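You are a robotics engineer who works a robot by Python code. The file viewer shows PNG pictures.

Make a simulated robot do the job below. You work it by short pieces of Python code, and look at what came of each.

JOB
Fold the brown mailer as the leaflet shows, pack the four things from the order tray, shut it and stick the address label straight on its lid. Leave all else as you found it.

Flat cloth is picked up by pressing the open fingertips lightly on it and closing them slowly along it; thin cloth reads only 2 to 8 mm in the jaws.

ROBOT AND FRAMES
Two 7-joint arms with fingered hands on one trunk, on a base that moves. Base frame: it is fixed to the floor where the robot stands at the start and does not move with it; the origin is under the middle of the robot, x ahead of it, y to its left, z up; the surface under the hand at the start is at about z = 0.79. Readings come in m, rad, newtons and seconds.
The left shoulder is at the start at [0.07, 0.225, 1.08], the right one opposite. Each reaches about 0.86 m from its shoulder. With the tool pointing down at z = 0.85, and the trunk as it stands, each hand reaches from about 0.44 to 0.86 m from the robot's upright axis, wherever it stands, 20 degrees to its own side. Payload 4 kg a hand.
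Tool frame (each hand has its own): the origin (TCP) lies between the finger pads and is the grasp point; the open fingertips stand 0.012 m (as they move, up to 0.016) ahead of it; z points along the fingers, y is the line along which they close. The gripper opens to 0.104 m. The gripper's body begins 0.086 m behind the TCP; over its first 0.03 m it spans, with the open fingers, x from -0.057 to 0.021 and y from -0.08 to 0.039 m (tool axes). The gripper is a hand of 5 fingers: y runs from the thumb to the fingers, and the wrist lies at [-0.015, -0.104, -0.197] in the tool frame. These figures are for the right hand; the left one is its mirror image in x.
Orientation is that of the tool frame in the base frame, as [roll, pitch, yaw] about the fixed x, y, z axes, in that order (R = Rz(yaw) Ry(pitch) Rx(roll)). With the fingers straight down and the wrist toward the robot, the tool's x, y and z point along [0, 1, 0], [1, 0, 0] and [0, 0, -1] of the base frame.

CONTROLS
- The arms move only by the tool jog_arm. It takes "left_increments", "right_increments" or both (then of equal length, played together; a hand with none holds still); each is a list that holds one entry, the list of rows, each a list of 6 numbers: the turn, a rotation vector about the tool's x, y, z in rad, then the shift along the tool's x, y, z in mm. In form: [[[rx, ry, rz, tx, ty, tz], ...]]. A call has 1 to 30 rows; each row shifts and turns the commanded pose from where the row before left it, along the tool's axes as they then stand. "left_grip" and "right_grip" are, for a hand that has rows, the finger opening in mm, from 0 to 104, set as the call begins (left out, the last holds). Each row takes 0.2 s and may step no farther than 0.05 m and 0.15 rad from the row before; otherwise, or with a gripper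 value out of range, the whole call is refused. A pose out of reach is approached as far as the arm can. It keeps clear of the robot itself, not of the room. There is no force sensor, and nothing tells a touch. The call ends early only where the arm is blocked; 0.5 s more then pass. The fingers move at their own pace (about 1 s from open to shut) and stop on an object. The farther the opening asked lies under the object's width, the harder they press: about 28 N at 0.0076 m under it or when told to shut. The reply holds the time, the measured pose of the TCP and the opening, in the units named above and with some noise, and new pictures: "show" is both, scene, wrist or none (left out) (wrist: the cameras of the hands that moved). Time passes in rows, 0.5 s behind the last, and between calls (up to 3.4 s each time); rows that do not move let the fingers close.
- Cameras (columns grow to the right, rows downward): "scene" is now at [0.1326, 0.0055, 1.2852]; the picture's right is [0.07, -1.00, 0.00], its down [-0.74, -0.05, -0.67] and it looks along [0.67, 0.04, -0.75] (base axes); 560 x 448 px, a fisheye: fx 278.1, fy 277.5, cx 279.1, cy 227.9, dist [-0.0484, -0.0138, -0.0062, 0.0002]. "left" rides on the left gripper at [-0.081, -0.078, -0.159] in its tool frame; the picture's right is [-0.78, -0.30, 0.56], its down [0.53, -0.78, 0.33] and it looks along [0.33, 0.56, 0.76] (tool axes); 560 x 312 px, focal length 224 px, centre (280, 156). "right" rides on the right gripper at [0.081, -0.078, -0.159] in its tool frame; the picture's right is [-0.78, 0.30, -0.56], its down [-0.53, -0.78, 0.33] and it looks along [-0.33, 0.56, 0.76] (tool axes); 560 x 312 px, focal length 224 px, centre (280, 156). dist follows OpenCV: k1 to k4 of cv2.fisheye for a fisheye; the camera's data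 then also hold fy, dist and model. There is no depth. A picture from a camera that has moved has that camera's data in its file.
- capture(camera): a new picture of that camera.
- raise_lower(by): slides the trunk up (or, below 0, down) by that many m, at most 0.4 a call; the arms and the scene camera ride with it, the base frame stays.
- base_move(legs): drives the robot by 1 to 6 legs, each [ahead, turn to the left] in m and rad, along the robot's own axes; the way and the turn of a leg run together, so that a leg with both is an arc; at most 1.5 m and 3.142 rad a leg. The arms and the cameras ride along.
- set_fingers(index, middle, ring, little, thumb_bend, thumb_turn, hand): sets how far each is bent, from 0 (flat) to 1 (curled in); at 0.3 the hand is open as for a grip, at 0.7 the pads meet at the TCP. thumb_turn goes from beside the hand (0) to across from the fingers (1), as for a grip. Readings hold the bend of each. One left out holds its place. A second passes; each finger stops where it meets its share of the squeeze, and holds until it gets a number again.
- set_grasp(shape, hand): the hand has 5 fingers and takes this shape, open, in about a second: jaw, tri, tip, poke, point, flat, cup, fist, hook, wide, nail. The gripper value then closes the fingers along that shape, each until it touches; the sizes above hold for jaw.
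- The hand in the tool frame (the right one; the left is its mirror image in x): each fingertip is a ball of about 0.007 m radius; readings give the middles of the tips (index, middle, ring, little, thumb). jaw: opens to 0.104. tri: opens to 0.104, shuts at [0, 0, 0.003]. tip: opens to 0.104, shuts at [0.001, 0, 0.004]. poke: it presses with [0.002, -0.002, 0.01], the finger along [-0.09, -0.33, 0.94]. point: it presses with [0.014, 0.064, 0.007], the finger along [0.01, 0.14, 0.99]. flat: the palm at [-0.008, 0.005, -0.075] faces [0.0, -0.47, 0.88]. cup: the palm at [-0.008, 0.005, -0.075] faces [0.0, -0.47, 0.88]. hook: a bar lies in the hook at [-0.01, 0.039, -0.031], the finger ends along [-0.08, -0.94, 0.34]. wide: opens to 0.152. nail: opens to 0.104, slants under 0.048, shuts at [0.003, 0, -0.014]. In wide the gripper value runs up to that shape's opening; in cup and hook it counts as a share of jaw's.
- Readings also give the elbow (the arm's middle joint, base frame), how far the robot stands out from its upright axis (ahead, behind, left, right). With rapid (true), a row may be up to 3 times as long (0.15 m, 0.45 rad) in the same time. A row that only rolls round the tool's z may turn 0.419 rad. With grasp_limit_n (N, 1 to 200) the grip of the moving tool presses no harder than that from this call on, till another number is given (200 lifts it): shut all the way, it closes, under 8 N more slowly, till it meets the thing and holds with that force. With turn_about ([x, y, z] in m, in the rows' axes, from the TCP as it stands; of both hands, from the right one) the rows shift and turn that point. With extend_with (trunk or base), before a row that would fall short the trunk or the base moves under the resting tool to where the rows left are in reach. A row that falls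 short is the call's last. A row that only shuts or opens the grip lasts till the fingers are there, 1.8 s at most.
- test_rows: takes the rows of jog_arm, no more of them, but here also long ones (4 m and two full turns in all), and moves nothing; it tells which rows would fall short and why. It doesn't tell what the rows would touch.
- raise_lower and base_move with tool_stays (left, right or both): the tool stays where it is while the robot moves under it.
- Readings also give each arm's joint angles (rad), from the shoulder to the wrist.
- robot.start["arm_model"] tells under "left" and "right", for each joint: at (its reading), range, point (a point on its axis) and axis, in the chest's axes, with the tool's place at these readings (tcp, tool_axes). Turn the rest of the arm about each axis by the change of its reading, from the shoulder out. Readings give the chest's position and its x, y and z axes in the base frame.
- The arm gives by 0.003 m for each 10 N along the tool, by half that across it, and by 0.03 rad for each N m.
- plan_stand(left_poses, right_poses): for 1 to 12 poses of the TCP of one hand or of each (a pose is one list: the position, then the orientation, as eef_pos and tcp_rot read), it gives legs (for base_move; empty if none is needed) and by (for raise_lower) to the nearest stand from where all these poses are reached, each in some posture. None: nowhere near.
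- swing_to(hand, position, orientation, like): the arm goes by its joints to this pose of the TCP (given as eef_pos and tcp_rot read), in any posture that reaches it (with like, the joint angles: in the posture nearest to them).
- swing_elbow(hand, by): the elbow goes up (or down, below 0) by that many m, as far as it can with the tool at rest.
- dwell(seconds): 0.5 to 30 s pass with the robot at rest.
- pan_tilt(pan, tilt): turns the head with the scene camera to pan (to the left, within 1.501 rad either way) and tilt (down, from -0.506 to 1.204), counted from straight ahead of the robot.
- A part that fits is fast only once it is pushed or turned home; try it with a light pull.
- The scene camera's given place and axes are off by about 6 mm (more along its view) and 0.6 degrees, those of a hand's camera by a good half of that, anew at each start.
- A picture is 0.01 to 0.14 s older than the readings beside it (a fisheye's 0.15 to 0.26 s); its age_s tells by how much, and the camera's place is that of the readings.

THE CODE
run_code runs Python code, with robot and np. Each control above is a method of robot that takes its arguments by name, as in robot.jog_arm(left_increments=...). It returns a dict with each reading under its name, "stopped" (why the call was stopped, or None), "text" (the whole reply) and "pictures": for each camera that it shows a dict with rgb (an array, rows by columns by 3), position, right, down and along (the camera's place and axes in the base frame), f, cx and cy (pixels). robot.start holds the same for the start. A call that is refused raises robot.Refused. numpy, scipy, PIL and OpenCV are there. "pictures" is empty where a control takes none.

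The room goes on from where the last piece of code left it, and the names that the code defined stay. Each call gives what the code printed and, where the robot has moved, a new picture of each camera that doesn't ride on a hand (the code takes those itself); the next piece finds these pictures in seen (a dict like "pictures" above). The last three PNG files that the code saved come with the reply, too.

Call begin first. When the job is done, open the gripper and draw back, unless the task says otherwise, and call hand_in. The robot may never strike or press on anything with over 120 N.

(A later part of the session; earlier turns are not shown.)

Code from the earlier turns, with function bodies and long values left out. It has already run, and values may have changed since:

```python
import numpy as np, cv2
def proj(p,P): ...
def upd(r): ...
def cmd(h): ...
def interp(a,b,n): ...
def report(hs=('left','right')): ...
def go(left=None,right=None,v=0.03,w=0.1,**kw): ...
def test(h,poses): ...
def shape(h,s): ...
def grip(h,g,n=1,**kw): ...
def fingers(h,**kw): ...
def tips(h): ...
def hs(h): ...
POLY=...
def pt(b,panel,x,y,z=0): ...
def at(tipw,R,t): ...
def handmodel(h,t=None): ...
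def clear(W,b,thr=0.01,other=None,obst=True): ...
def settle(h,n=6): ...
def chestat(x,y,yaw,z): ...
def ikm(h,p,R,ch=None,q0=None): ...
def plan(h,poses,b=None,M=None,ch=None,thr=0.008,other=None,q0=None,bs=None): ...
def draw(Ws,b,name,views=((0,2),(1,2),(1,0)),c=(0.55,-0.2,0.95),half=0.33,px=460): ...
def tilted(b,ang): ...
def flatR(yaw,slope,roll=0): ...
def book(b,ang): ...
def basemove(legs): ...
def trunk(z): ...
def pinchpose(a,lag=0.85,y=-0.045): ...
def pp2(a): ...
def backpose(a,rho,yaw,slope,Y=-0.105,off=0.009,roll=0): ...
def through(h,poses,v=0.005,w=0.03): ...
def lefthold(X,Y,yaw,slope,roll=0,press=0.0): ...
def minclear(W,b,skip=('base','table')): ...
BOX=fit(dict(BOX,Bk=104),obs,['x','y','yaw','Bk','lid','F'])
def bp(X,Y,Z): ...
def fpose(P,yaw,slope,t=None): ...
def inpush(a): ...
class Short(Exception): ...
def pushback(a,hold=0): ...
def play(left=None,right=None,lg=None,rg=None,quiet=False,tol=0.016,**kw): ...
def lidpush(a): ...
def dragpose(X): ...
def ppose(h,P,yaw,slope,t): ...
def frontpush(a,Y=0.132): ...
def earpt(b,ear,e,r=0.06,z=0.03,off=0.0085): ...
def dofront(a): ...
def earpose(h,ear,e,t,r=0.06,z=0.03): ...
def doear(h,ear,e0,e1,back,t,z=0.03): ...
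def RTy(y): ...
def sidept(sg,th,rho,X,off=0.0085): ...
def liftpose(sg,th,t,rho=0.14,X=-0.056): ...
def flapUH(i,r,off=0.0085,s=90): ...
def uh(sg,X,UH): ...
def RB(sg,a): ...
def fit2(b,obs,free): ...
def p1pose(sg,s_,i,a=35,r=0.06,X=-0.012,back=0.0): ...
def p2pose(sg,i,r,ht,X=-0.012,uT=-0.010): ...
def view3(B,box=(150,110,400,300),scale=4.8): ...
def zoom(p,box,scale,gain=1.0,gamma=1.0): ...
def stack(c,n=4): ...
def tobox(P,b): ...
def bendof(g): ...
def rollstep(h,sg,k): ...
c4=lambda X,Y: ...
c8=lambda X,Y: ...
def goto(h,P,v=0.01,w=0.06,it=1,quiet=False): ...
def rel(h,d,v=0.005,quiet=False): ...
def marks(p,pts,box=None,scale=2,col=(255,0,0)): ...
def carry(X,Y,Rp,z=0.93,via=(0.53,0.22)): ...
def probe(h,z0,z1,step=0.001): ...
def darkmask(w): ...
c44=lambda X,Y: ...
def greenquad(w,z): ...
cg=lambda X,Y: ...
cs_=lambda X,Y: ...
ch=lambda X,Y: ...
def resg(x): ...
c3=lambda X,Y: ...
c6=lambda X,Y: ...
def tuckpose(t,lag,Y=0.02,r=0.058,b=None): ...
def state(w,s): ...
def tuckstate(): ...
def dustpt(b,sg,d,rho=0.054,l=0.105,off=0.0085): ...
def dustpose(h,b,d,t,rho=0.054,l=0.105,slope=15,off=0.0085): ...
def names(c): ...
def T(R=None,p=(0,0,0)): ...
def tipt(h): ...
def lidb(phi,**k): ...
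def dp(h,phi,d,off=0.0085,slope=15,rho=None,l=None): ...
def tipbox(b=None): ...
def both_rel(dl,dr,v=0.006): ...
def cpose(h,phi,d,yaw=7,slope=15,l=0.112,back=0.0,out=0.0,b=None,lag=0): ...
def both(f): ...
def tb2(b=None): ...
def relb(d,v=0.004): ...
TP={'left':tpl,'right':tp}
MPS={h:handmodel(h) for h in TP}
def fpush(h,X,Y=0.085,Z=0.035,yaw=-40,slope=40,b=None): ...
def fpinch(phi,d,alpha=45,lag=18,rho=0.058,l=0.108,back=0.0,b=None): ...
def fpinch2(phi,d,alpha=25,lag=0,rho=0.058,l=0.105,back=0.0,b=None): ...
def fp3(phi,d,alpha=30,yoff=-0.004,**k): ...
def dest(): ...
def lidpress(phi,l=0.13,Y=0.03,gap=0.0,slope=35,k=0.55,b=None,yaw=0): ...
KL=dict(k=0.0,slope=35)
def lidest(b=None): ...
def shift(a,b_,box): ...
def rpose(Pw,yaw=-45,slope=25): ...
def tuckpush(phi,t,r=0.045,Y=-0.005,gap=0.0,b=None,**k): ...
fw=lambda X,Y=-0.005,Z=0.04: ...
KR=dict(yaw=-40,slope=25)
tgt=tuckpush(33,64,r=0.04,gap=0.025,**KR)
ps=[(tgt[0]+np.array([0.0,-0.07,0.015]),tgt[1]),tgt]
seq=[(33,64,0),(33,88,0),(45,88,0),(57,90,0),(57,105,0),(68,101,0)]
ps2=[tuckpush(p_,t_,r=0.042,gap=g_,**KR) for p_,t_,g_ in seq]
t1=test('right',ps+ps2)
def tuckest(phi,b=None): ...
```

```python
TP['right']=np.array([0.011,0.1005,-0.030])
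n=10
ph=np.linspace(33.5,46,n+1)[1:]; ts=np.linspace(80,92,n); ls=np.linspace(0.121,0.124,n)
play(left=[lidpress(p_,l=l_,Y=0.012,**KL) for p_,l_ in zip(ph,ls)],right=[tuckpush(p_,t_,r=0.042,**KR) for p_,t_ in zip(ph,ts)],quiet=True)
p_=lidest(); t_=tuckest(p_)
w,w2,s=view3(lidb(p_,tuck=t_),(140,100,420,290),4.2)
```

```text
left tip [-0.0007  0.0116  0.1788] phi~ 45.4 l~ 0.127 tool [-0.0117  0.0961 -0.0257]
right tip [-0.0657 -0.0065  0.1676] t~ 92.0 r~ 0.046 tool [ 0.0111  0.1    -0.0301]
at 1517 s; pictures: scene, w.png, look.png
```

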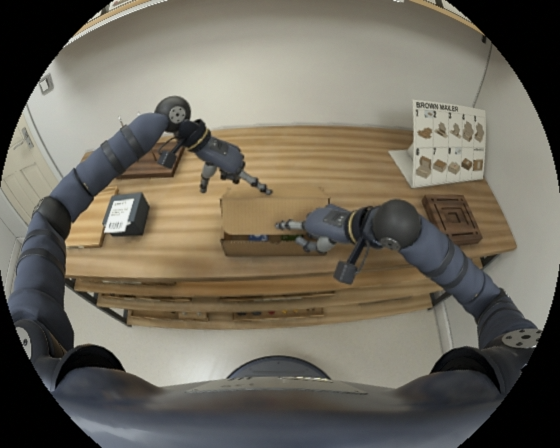

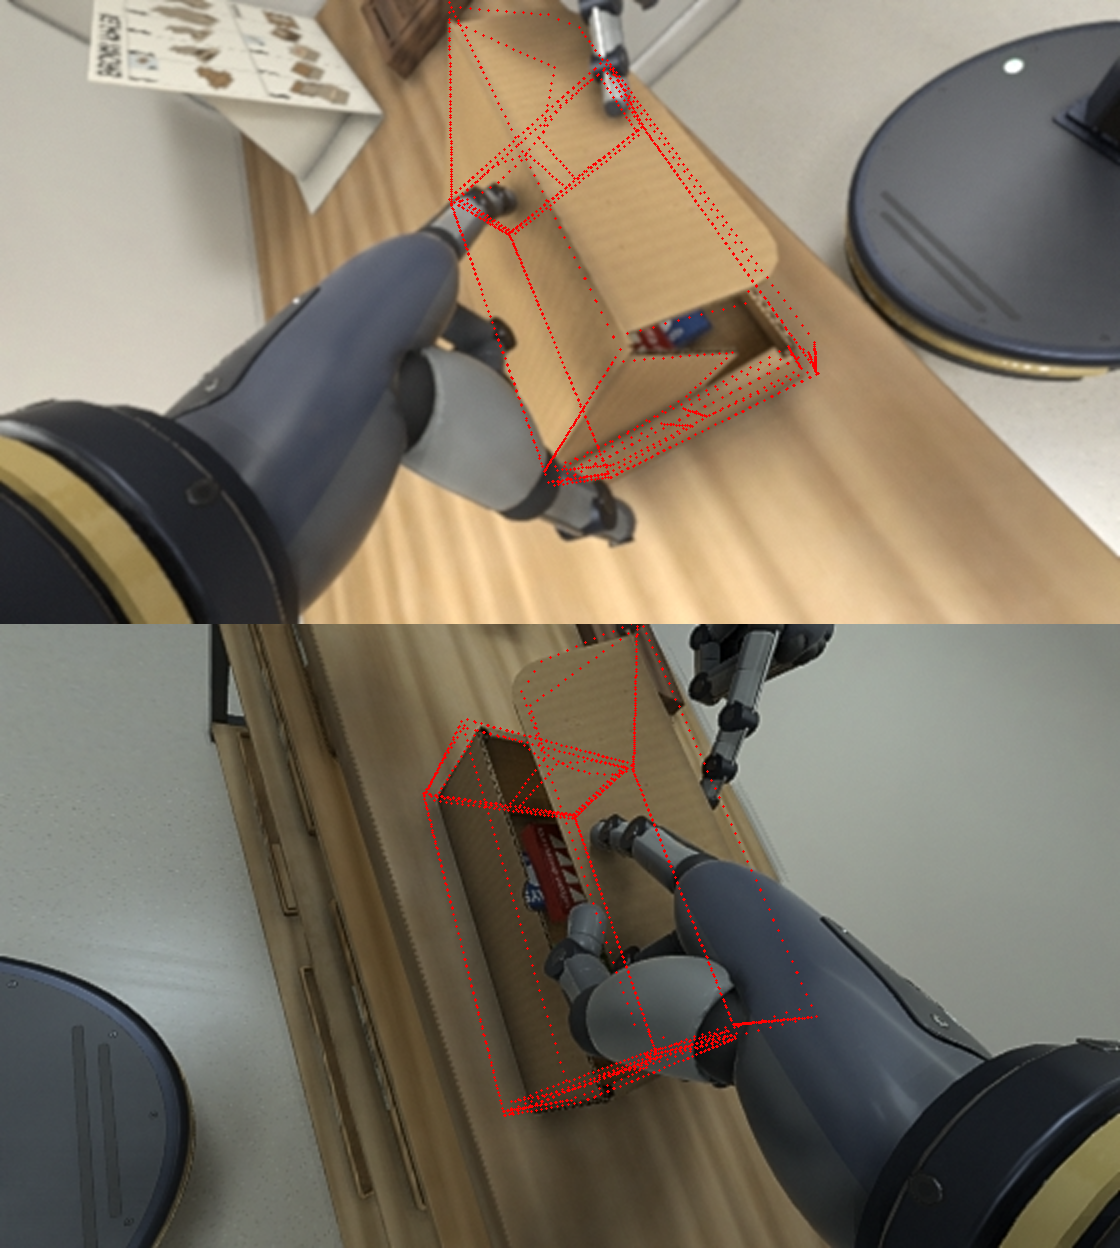

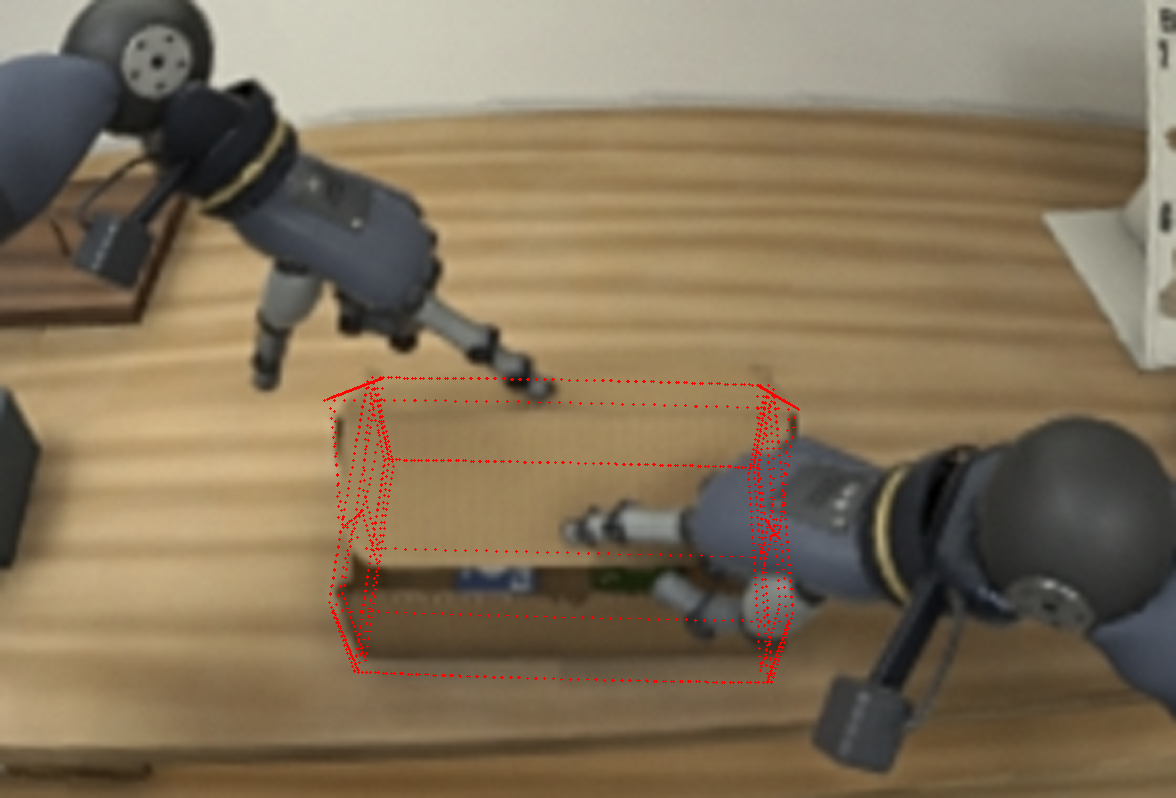

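```python
from scipy.optimize import least_squares
def fitb(b,obs,free):
    def mk(x): 
        c=dict(b); c.update(zip(free,x)); return c
    def res(x):
        c=mk(x); o=[]
        for pic,panel,lx,ly,lz,u,v in obs: o+=list(np.ravel(proj(pic,pt(c,panel,lx,ly,lz)))[:2]-np.array([u,v]))
        return np.array(o)
    sc=[0.001 if k in 'xyz' else 1 for k in free]
    r=least_squares(res,[b[k] for k in free],x_scale=sc,loss='soft_l1'); c=mk(r.x)
    print({k:round(c[k],4) for k in free},'res',np.round(r.fun,1)); return c
print([np.round(tobox(pt(BOX,'F',0.083,0.125,0),BOX),3),np.round(tobox(pt(BOX,'tuck',0,0.113,0),BOX),3)])
print(POLY['tuck'])
BT=lidb(52); BT.update(x=0.537,y=-0.197,yaw=-3.2)
p_=lidest(BT); t_=tuckest(52,BT); BT['tuck']=t_
w,w2,s=view3(BT,(140,100,420,290),4.2)
```

```text
[array([-0.086, -0.125,  0.083]), array([-0.003,  0.113,  0.216])]
[(0, -0.113), (0.06, -0.112), (0.076, -0.098), (0.076, 0.098), (0.06, 0.112), (0, 0.113)]
left tip [-0.0131  0.0139  0.1788] phi~ 49.1 l~ 0.135 tool [-0.0117  0.0961 -0.0257]
right tip [-0.0785 -0.0027  0.1676] t~ 70.3 r~ 0.04 tool [ 0.0111  0.1    -0.0301]
at 1517 s; pictures: w.png, look.png
```

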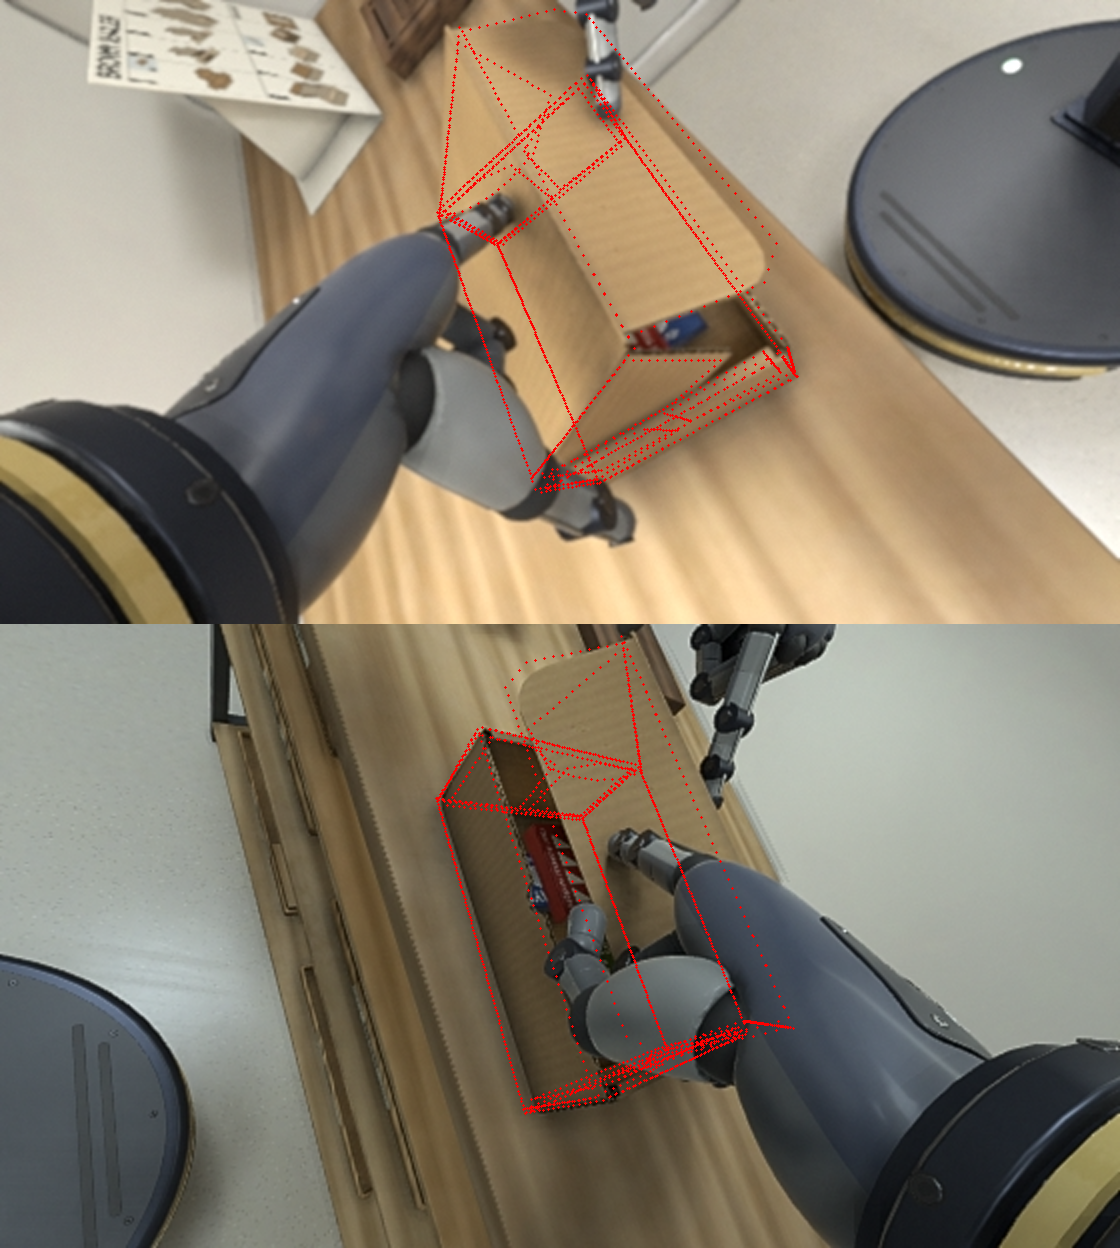

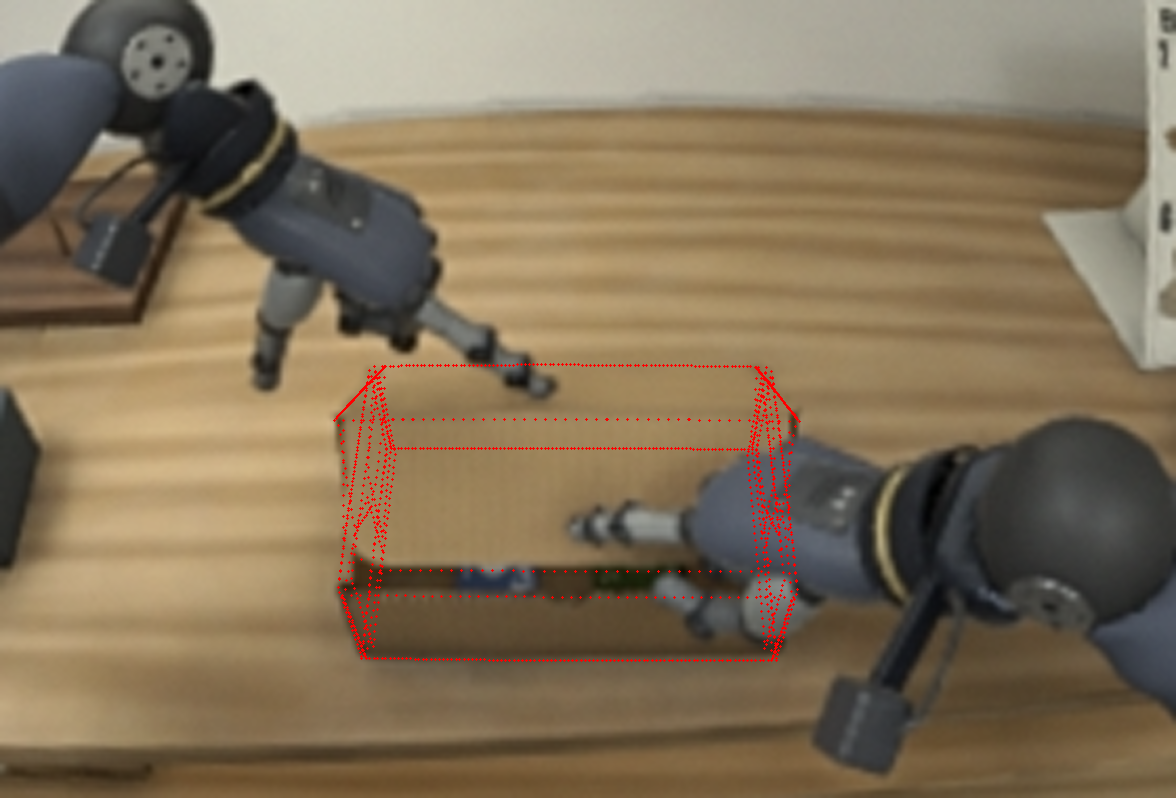

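```python
BOX.update(x=0.538,y=-0.197,yaw=-3.2,lid=50.5-(BOX['Bk']-90))
n=10
ph=np.linspace(50,63,n+1)[1:]; ts=np.linspace(77,72,n)
play(left=[lidpress(p_,l=0.135,Y=0.012,**KL) for p_ in ph],right=[tuckpush(p_,t_,r=0.042,**KR) for p_,t_ in zip(ph,ts)],quiet=True)
p_=lidest(); t_=tuckest(p_)
ph=np.linspace(63,76,n+1)[1:]
play(left=[lidpress(p_,l=0.135,Y=0.012,**KL) for p_ in ph],right=[tuckpush(min(p_,68),68,r=0.042,gap=g_,**KR) for p_,g_ in zip(ph,np.linspace(0,0.025,n))],quiet=True)
p_=lidest()
w,w2,s=view3(lidb(p_,tuck=67),(140,100,420,290),4.2)
```

```text
left tip [-0.0326  0.0106  0.1553] phi~ 62.0 l~ 0.136 tool [-0.0099  0.098  -0.0269]
right tip [-0.0961 -0.0169  0.1183] t~ 81.5 r~ 0.056 tool [ 0.005   0.0891 -0.0164]
left tip [-0.0492  0.0162  0.1251] phi~ 76.3 l~ 0.139 tool [-0.016  0.093 -0.022]
at 1522 s; pictures: scene, w.png, look.png
```

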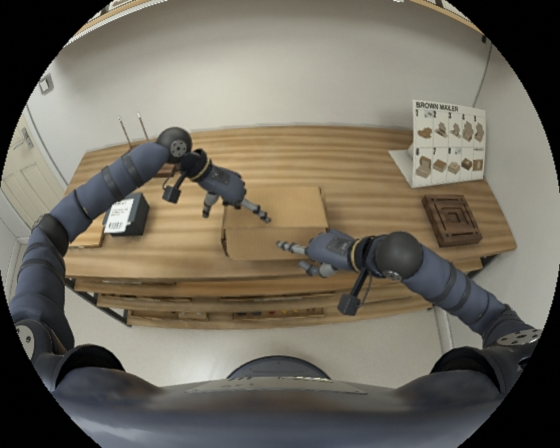

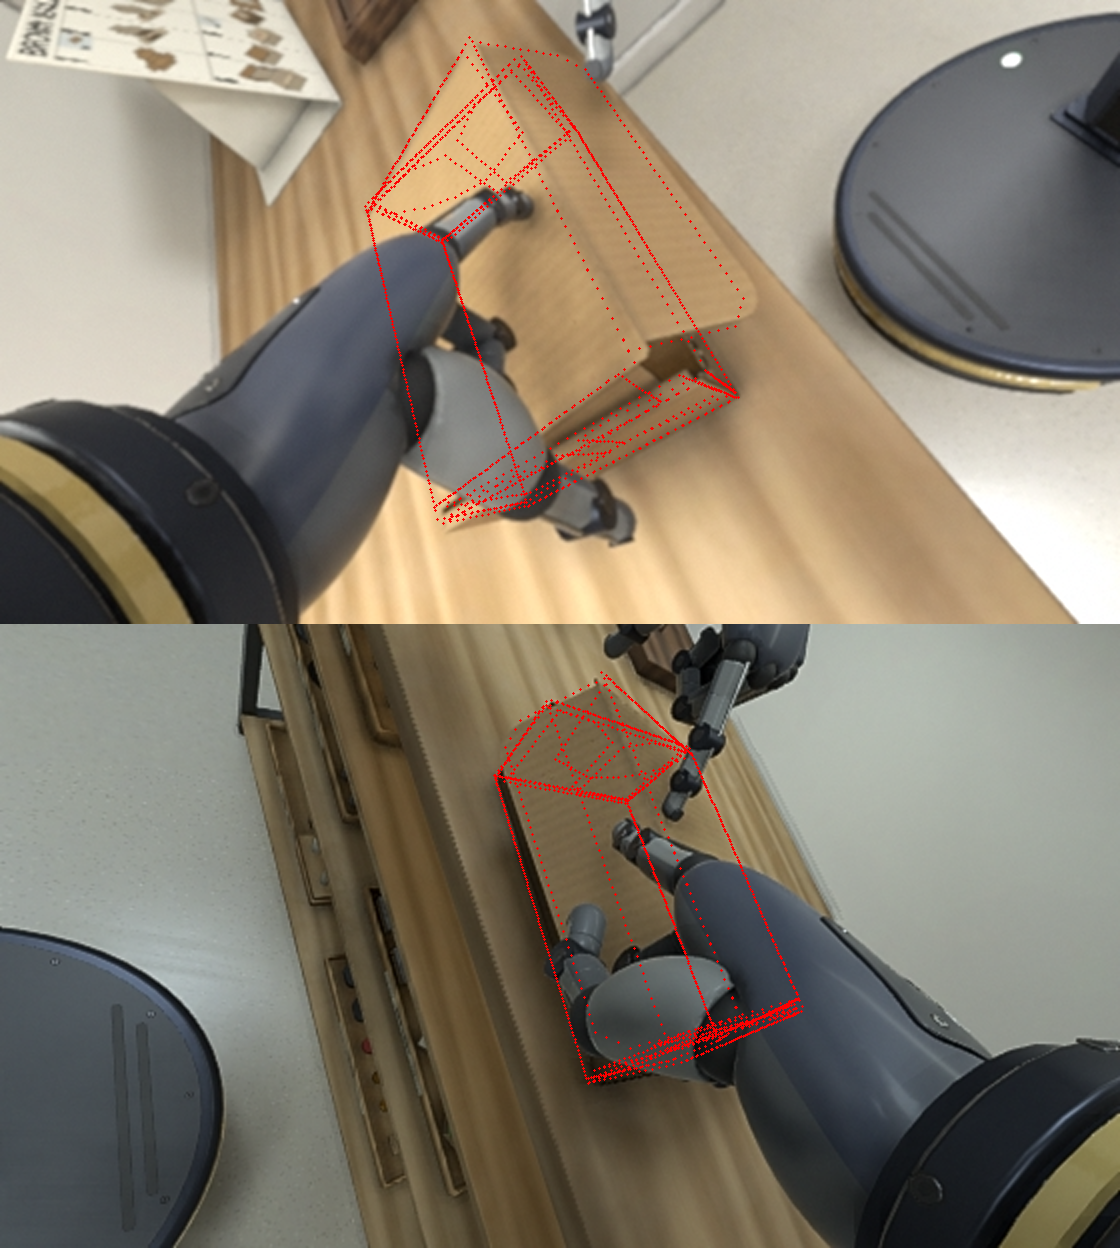

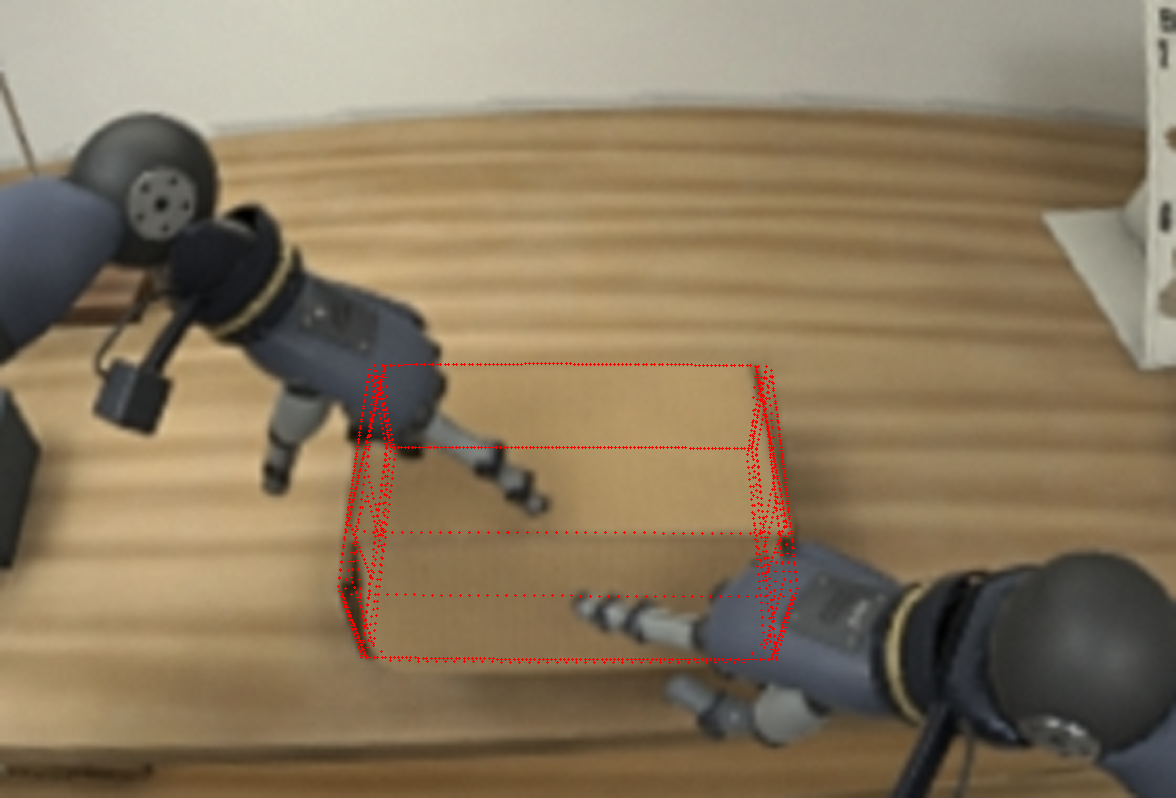

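```python
rel('right',(-0.022,-0.025,0.0),0.006)
ph=np.linspace(76,48,12)[1:]
play(left=[lidpress(p_,l=0.135,Y=0.012,gap=g_,**KL) for p_,g_ in zip(ph,np.linspace(0,0.012,11))],quiet=True)
upd(robot.dwell(seconds=1.5))
lidest(); report()
w,w2,s=view3(lidb(57,tuck=67),(140,100,420,290),4.2)
```

```text
right p [ 0.3387 -0.3017  0.8923] err mm [-1.3 -1.7 -0.2] deg [ 0.  -0.3 -0.1] w 0.0498 q [ 0.26  0.91 -0.79  2.46  0.63 -1.13  0.3 ]
left tip [-0.0055  0.0106  0.1906] phi~ 43.3 l~ 0.139 tool [-0.0122  0.0979 -0.0271]
left p [ 0.5515 -0.0866  0.9673] err mm [-0.3  0.2 -1.2] deg [ 0.1 -0.2 -0.3] w 0.1403 q [ 1.22  0.64 -1.21  1.53  1.65 -1.32 -0.78]
right p [ 0.3386 -0.3016  0.8923] err mm [-1.4 -1.6 -0.2] deg [ 0.  -0.3 -0.1] w 0.0498 q [ 0.26  0.91 -0.79  2.46  0.64 -1.13  0.3 ]
at 1528 s; pictures: scene, w.png, look.png
```

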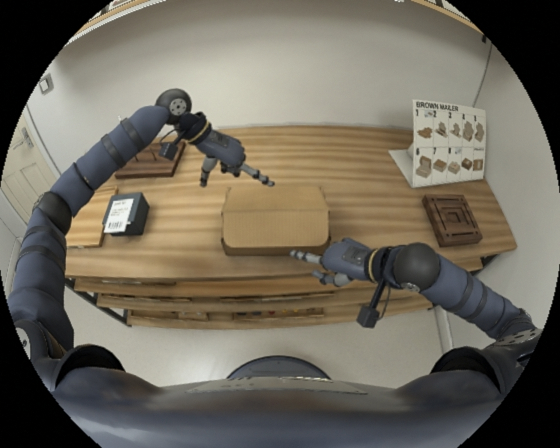

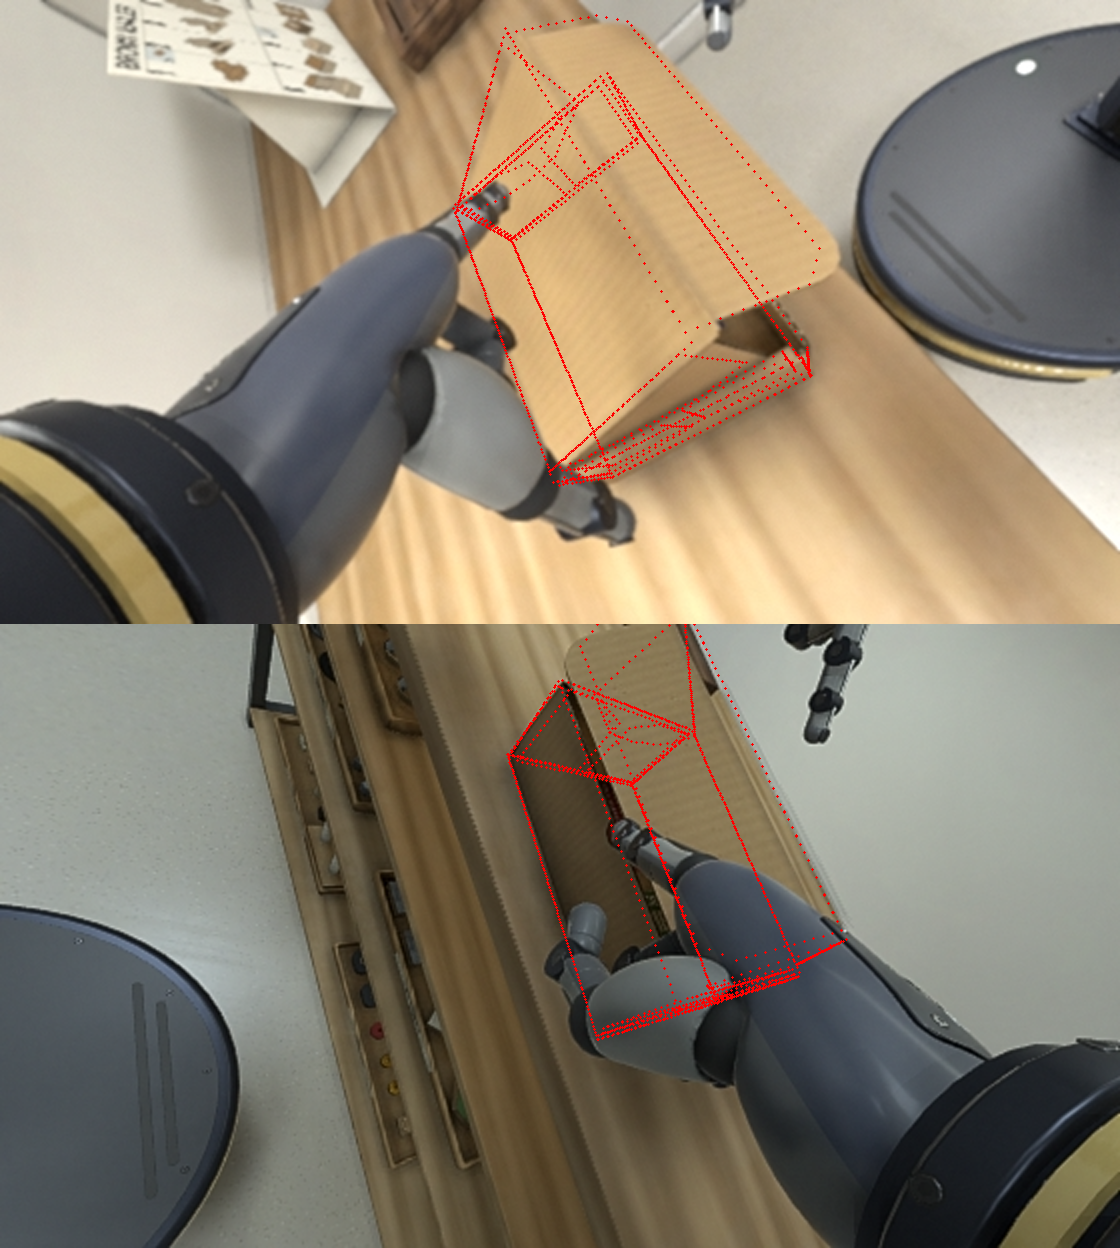

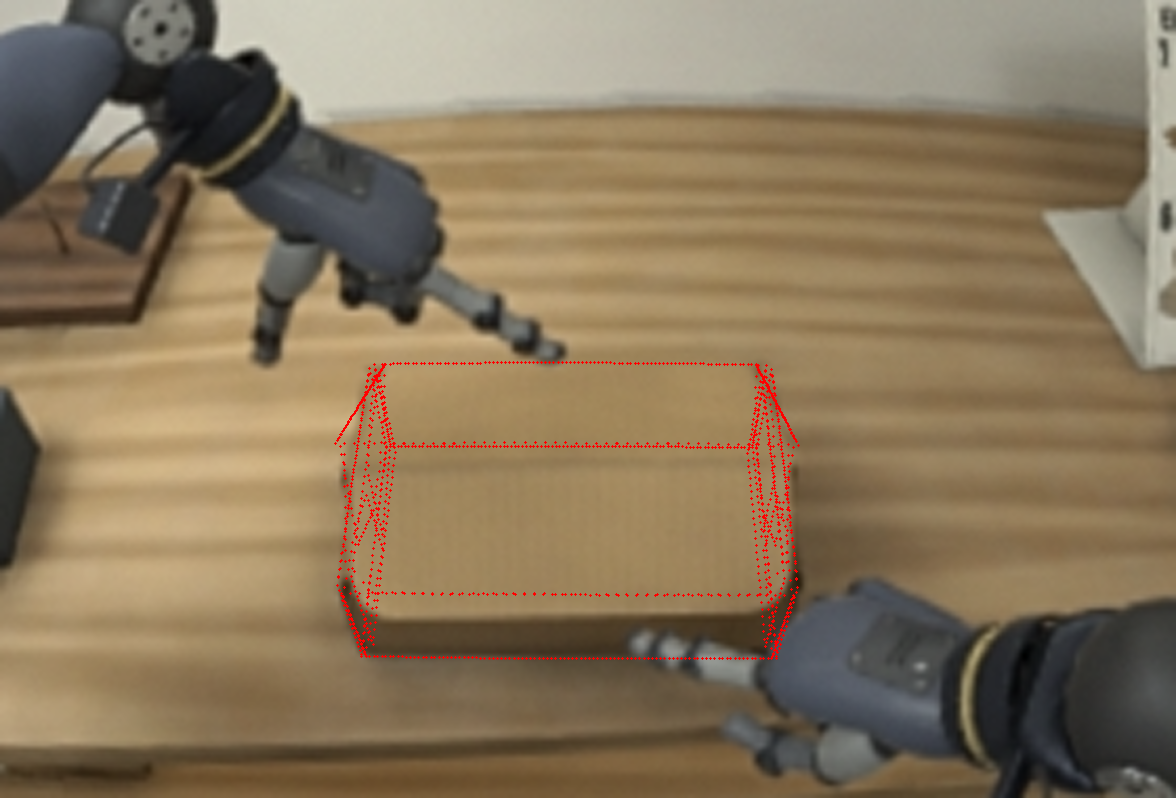

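```python
BOX.update(lid=62-(BOX['Bk']-90),tuck=66,x=0.5375)
w,w2,s=view3(BOX,(140,100,420,290),4.2)
for ph_ in (54,56,58,60,62,66,70):
    print(ph_,[np.round(tobox(pt(lidb(ph_,tuck=t_),'tuck',0.076,0,0),BOX)[[0,2]],4).tolist() for t_ in (85,95,100,105)])
print('wall top',tobox(pt(BOX,'F',0.083,0,0),BOX),'hinge',tobox(pt(BOX,'lid',0,0,0),BOX))
tf=np.array([[-0.011,0.097,-0.025],[0.009,0.103,-0.022],[0.029,0.098,-0.025],[0.048,0.078,-0.036],[-0.045,0.02,-0.06]])
MF=handmodel('left',tf)
def backstop(gap=0.0,up=0.0,Y=0.03,slope=68,yaw=0,b=None):
    b=b or BOX; R=flatR(b['yaw']+yaw,slope)
    f=R@np.array([0,0.883,0.469]); n=R@np.array([0,-0.469,0.883])
    return at(pt(b,'lid',0,Y,0)+f*(0.016-up)-n*(0.0105+gap),R,np.array([0.009,0.0985,-0.0245]))
ps=[backstop(0.02,0.07),backstop(0.015,0.0),backstop()]
print(ps[-1]); print(test('left',ps)[:250]); plan('left',ps,b=BOX,M=MF,thr=0.02)
```

```text
54 [[-0.0942, 0.1195], [-0.0835, 0.1117], [-0.0777, 0.1085], [-0.0716, 0.1059]]
56 [[-0.0954, 0.1133], [-0.0844, 0.1059], [-0.0784, 0.1029], [-0.0723, 0.1005]]
58 [[-0.0963, 0.107], [-0.085, 0.1], [-0.079, 0.0972], [-0.0727, 0.095]]
60 [[-0.097, 0.1007], [-0.0855, 0.0941], [-0.0794, 0.0916], [-0.073, 0.0896]]
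62 [[-0.0974, 0.0944], [-0.0857, 0.0882], [-0.0795, 0.0859], [-0.0731, 0.0841]]
66 [[-0.0977, 0.0818], [-0.0856, 0.0764], [-0.0793, 0.0745], [-0.0728, 0.0732]]
70 [[-0.0971, 0.0691], [-0.0847, 0.0646], [-0.0782, 0.0632], [-0.0716, 0.0623]]
wall top [-0.086  -0.      0.0829] hinge [ 0.0835 -0.      0.084 ]
(array([ 0.5467, -0.1765,  0.9091]), array([[ 0.0558,  0.7648, -0.6418],
       [ 0.9984, -0.0428,  0.0359],
       [ 0.    , -0.6428, -0.766 ]]))
every row is in reach
left fingertips at the last pose, as now bent (base frame): [[0.637, -0.193, 0.867], [0.577, -0.169, 0.958], [0.58, -0.153, 0.964], [0.584, -0.141, 0.967], [0.503, -0.174, 0.941]]
0 [ 0.539 -0.176  0.982] ik 0.0 [ 1.41  0.25 -1.39  1.25  1.42 -1.68  0.98] []
1 [ 0.561 -0.177  0.915] ik 0.0 [ 1.32  0.19 -1.44  1.08  1.36 -1.56  0.87] [(18.6, 'littletip', 'Bk'), (18.6, 'littletip', 'lid')]
2 [ 0.547 -0.176  0.909] ik 0.0 [ 1.31  0.22 -1.44  1.16  1.35 -1.56  0.92] [(4.8, 'littletip', 'Bk'), (4.8, 'littletip', 'lid'), (6.3, 'ring', 'Bk'), (6.4, 'ring', 'lid'), (6.6, 'indextip', 'Bk'), (6.9, 'index', 'Bk'), (6.9, 'index', 'lid')]
at 1528 s; pictures: scene, w.png, look.png
```

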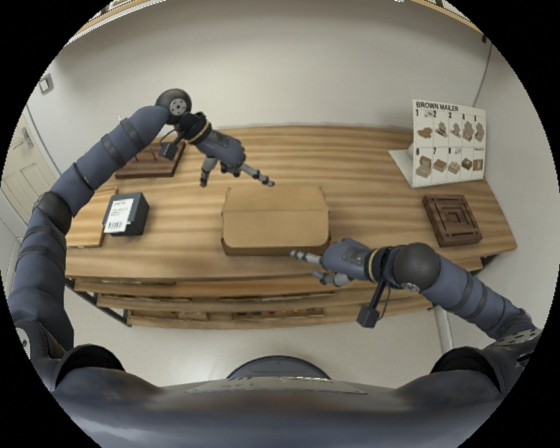

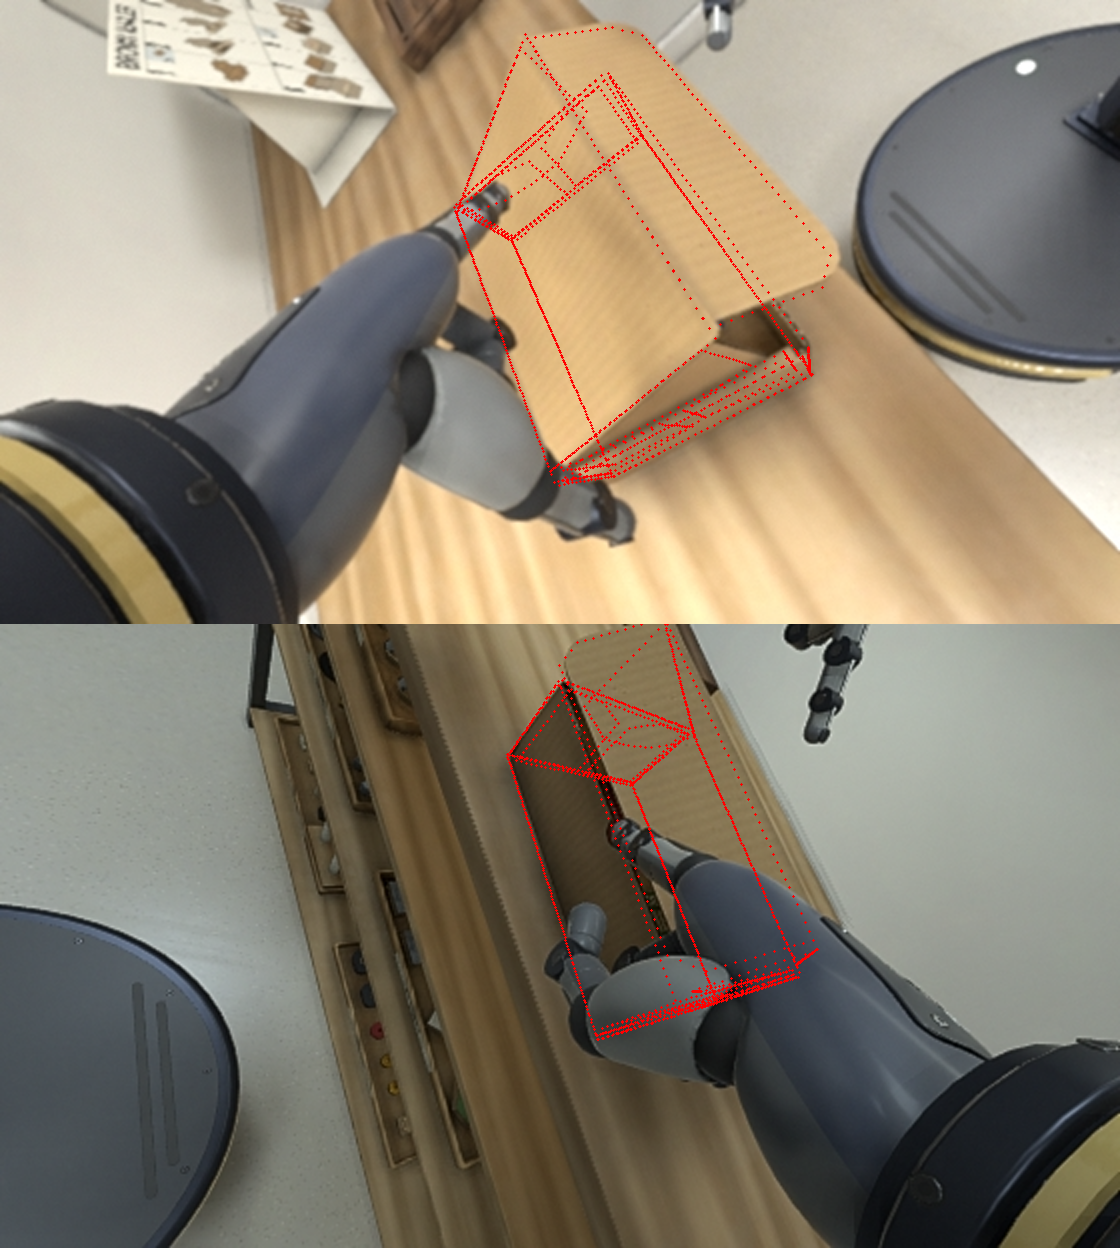

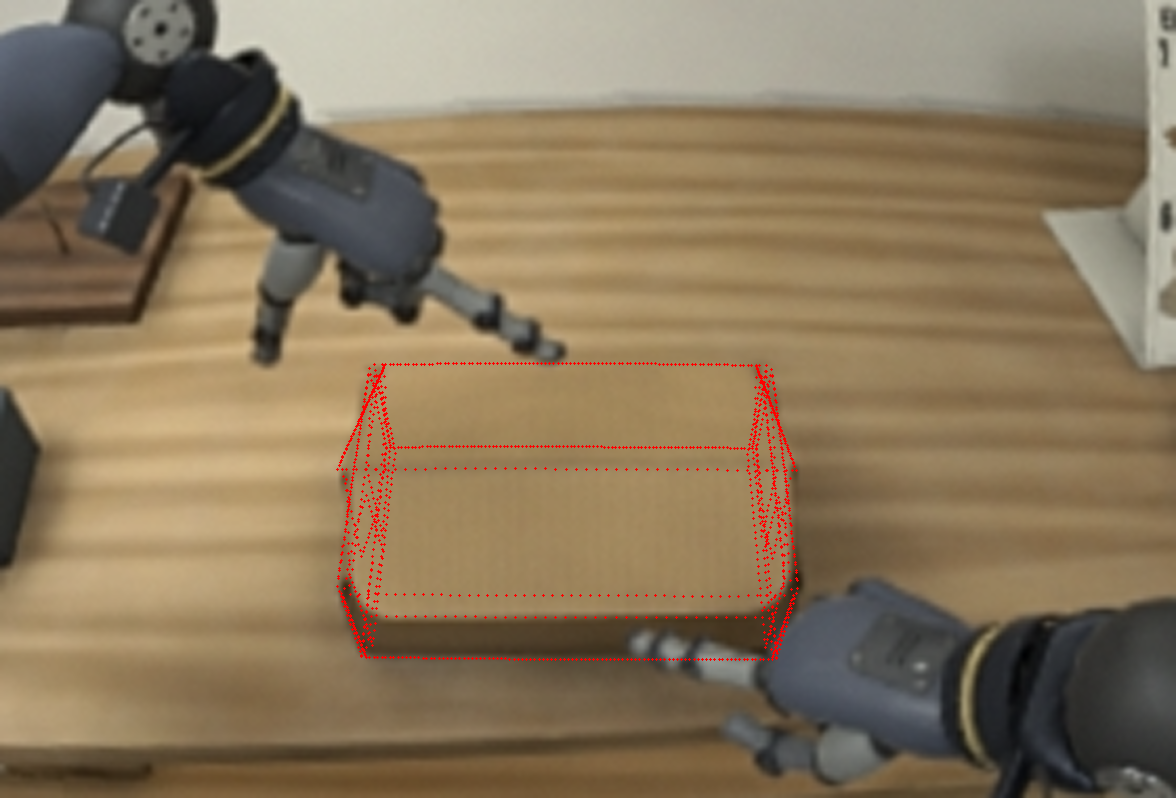

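```python
rel('left',(0,0.0,0.05),0.01)
shape('left','jaw'); shape('left','flat'); upd(robot.dwell(seconds=1)); hs('left')
MF=handmodel('left')
a=cmd('left'); tgt=backstop(0.02,0.10)
ps=interp(a,tgt,5)+[backstop(0.02,0.05),backstop(0.012,0.0)]
t1=test('left',ps); print(t1[:200]); plan('left',ps,b=BOX,M=MF,thr=0.03)
print([np.round(tobox(ps[-1][0]+ps[-1][1]@t_,BOX),3) for t_ in tipt('left')])
```

```text
left p [ 0.5511 -0.0875  1.0195] err mm [-0.7 -0.7  1. ] deg [ 0.1 -0.3 -0.3] w 0.1403 q [ 1.3   0.64 -1.16  1.54  1.69 -1.41 -0.74]
flat 0.0958 [0.01, 0.0, 0.0, 0.0, 0.7, 0.0] 
   [[-0.0121, 0.0965, -0.0245], [0.0108, 0.1055, -0.0191], [0.0341, 0.0977, -0.0238], [0.0551, 0.0748, -0.0355], [-0.04, 0.0567, -0.0465]]
every row is in reach
left fingertips at the last pose, as now bent (base frame): [[0.646, -0.194, 0.871], [0.652, -0.171, 0.861], [0.649, -0.149, 0.869], [0.641, -0.126, 0.893], [0.628, -0.221, 0.914
0 [ 0.547 -0.105  1.017] ik 0.0 [ 1.34  0.59 -1.23  1.56  1.58 -1.4  -0.33] []
1 [ 0.542 -0.122  1.015] ik 0.0 [ 1.39  0.52 -1.29  1.54  1.5  -1.45  0.05] []
2 [ 0.537 -0.14   1.013] ik 0.0 [ 1.42  0.44 -1.34  1.49  1.46 -1.52  0.4 ] []
3 [ 0.533 -0.158  1.011] ik 0.0 [ 1.45  0.36 -1.37  1.41  1.45 -1.62  0.73] []
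4 [ 0.528 -0.175  1.009] ik 0.0 [ 1.46  0.27 -1.4   1.32  1.48 -1.71  1.03] []
5 [ 0.546 -0.176  0.963] ik 0.0 [ 1.4   0.24 -1.43  1.2   1.42 -1.63  0.95] [(30.0, 'middletip', 'Bk'), (30.0, 'middletip', 'lid')]
6 [ 0.558 -0.177  0.914] ik 0.0 [ 1.33  0.2  -1.47  1.09  1.38 -1.55  0.89] [(14.9, 'littletip', 'Bk'), (14.9, 'littletip', 'lid'), (15.1, 'ring', 'Bk'), (15.1, 'ring', 'lid'), (16.9, 'indextip', 'Bk'), (17.3, 'indextip', 'lid'), (17.4, 'ringtip', 'Bk')]
[array([0.109, 0.009, 0.079]), array([0.112, 0.032, 0.069]), array([0.109, 0.055, 0.078]), array([0.099, 0.076, 0.101]), array([ 0.092, -0.019,  0.121])]
at 1532 s; pictures: scene
```

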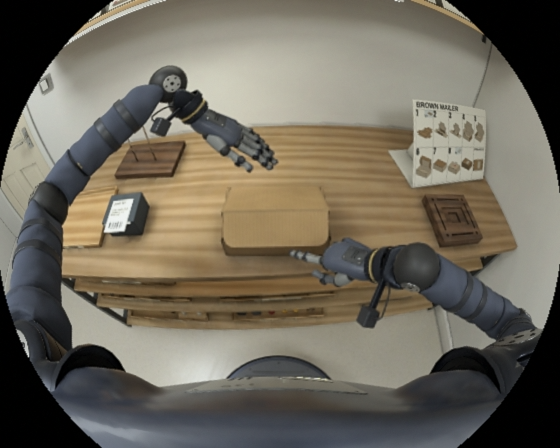

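```python
tfl=tipt('left'); tmid=(tfl[0]+tfl[2])/2
def backstop(X=0.1005,Z=0.066,Y=0.005,slope=72,b=None):
    b=b or BOX; return at(pt(b,'base',X,Y,Z),flatR(b['yaw'],slope),tmid)
ps=interp(cmd('left'),backstop(0.125,0.17),5)+[backstop(0.12,0.10),backstop(0.112,0.066),backstop()]
t1=test('left',ps); print(t1[:200]); plan('left',ps[-3:],b=BOX,M=MF,thr=0.008)
fingers('right',index=0.0); settle('right'); print(tipt('right')[0])
TP['right']=np.array([0.0107,0.097,-0.025])
pr=[tuckpush(62,66,r=0.05,gap=0.035,**KR),tuckpush(62,66,r=0.04,gap=0.012,**KR)]
t2=test('right',pr); print(t2[:200]); plan('right',interp(cmd('right'),pr[0],2)+pr[1:],b=BOX,M=MPS['right'],thr=0.02)
if t1.startswith('every'):
    play(left=through('left',ps[:6],0.012,0.08),quiet=True)
    play(left=through('left',ps[6:],0.004,0.05),quiet=True)
print([np.round(tobox(t_,BOX),3) for t_ in tips('left')])
w,w2,s=view3(BOX,(140,100,420,290),4.2)
```

```text
every row is in reach
left fingertips at the last pose, as now bent (base frame): [[0.636, -0.22, 0.859], [0.641, -0.198, 0.849], [0.639, -0.175, 0.857], [0.632, -0.153, 0.882], [0.621, -0.248, 0.903]
0 [ 0.57  -0.205  0.942] ik 0.0 [ 1.38  0.05 -1.43  0.84  1.43 -1.63  0.78] []
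1 [ 0.563 -0.204  0.908] ik 0.0 [ 1.33  0.06 -1.45  0.86  1.4  -1.58  0.8 ] []
2 [ 0.551 -0.204  0.908] ik 0.0 [ 1.32  0.09 -1.45  0.95  1.4  -1.58  0.85] [(2.0, 'littletip', 'Bk'), (2.0, 'littletip', 'lid'), (5.8, 'ring', 'Bk'), (5.8, 'ring', 'lid')]
[ 0.0119  0.0952 -0.0237]
every row is in reach
right fingertips at the last pose, as now bent (base frame): [[0.436, -0.197, 0.94], [0.379, -0.288, 0.969], [0.389, -0.301, 0.973], [0.397, -0.309, 0.978], [0.387, -0.242, 0.94]
0 [ 0.349 -0.286  0.908] ik 0.0 [ 0.33  0.83 -0.8   2.45  0.65 -1.23  0.32] []
1 [ 0.358 -0.272  0.923] ik 0.0 [ 0.4   0.76 -0.81  2.45  0.67 -1.31  0.33] []
2 [ 0.38  -0.273  0.911] ik 0.0 [ 0.42  0.75 -0.81  2.36  0.69 -1.26  0.29] [(10.4, 'indextip', 'tuck'), (17.7, 'index', 'tuck')]
[array([ 0.101, -0.018,  0.067]), array([0.103, 0.005, 0.057]), array([0.101, 0.028, 0.066]), array([0.092, 0.049, 0.09 ]), array([ 0.087, -0.046,  0.111])]
at 1544 s; pictures: scene, w.png, look.png
```

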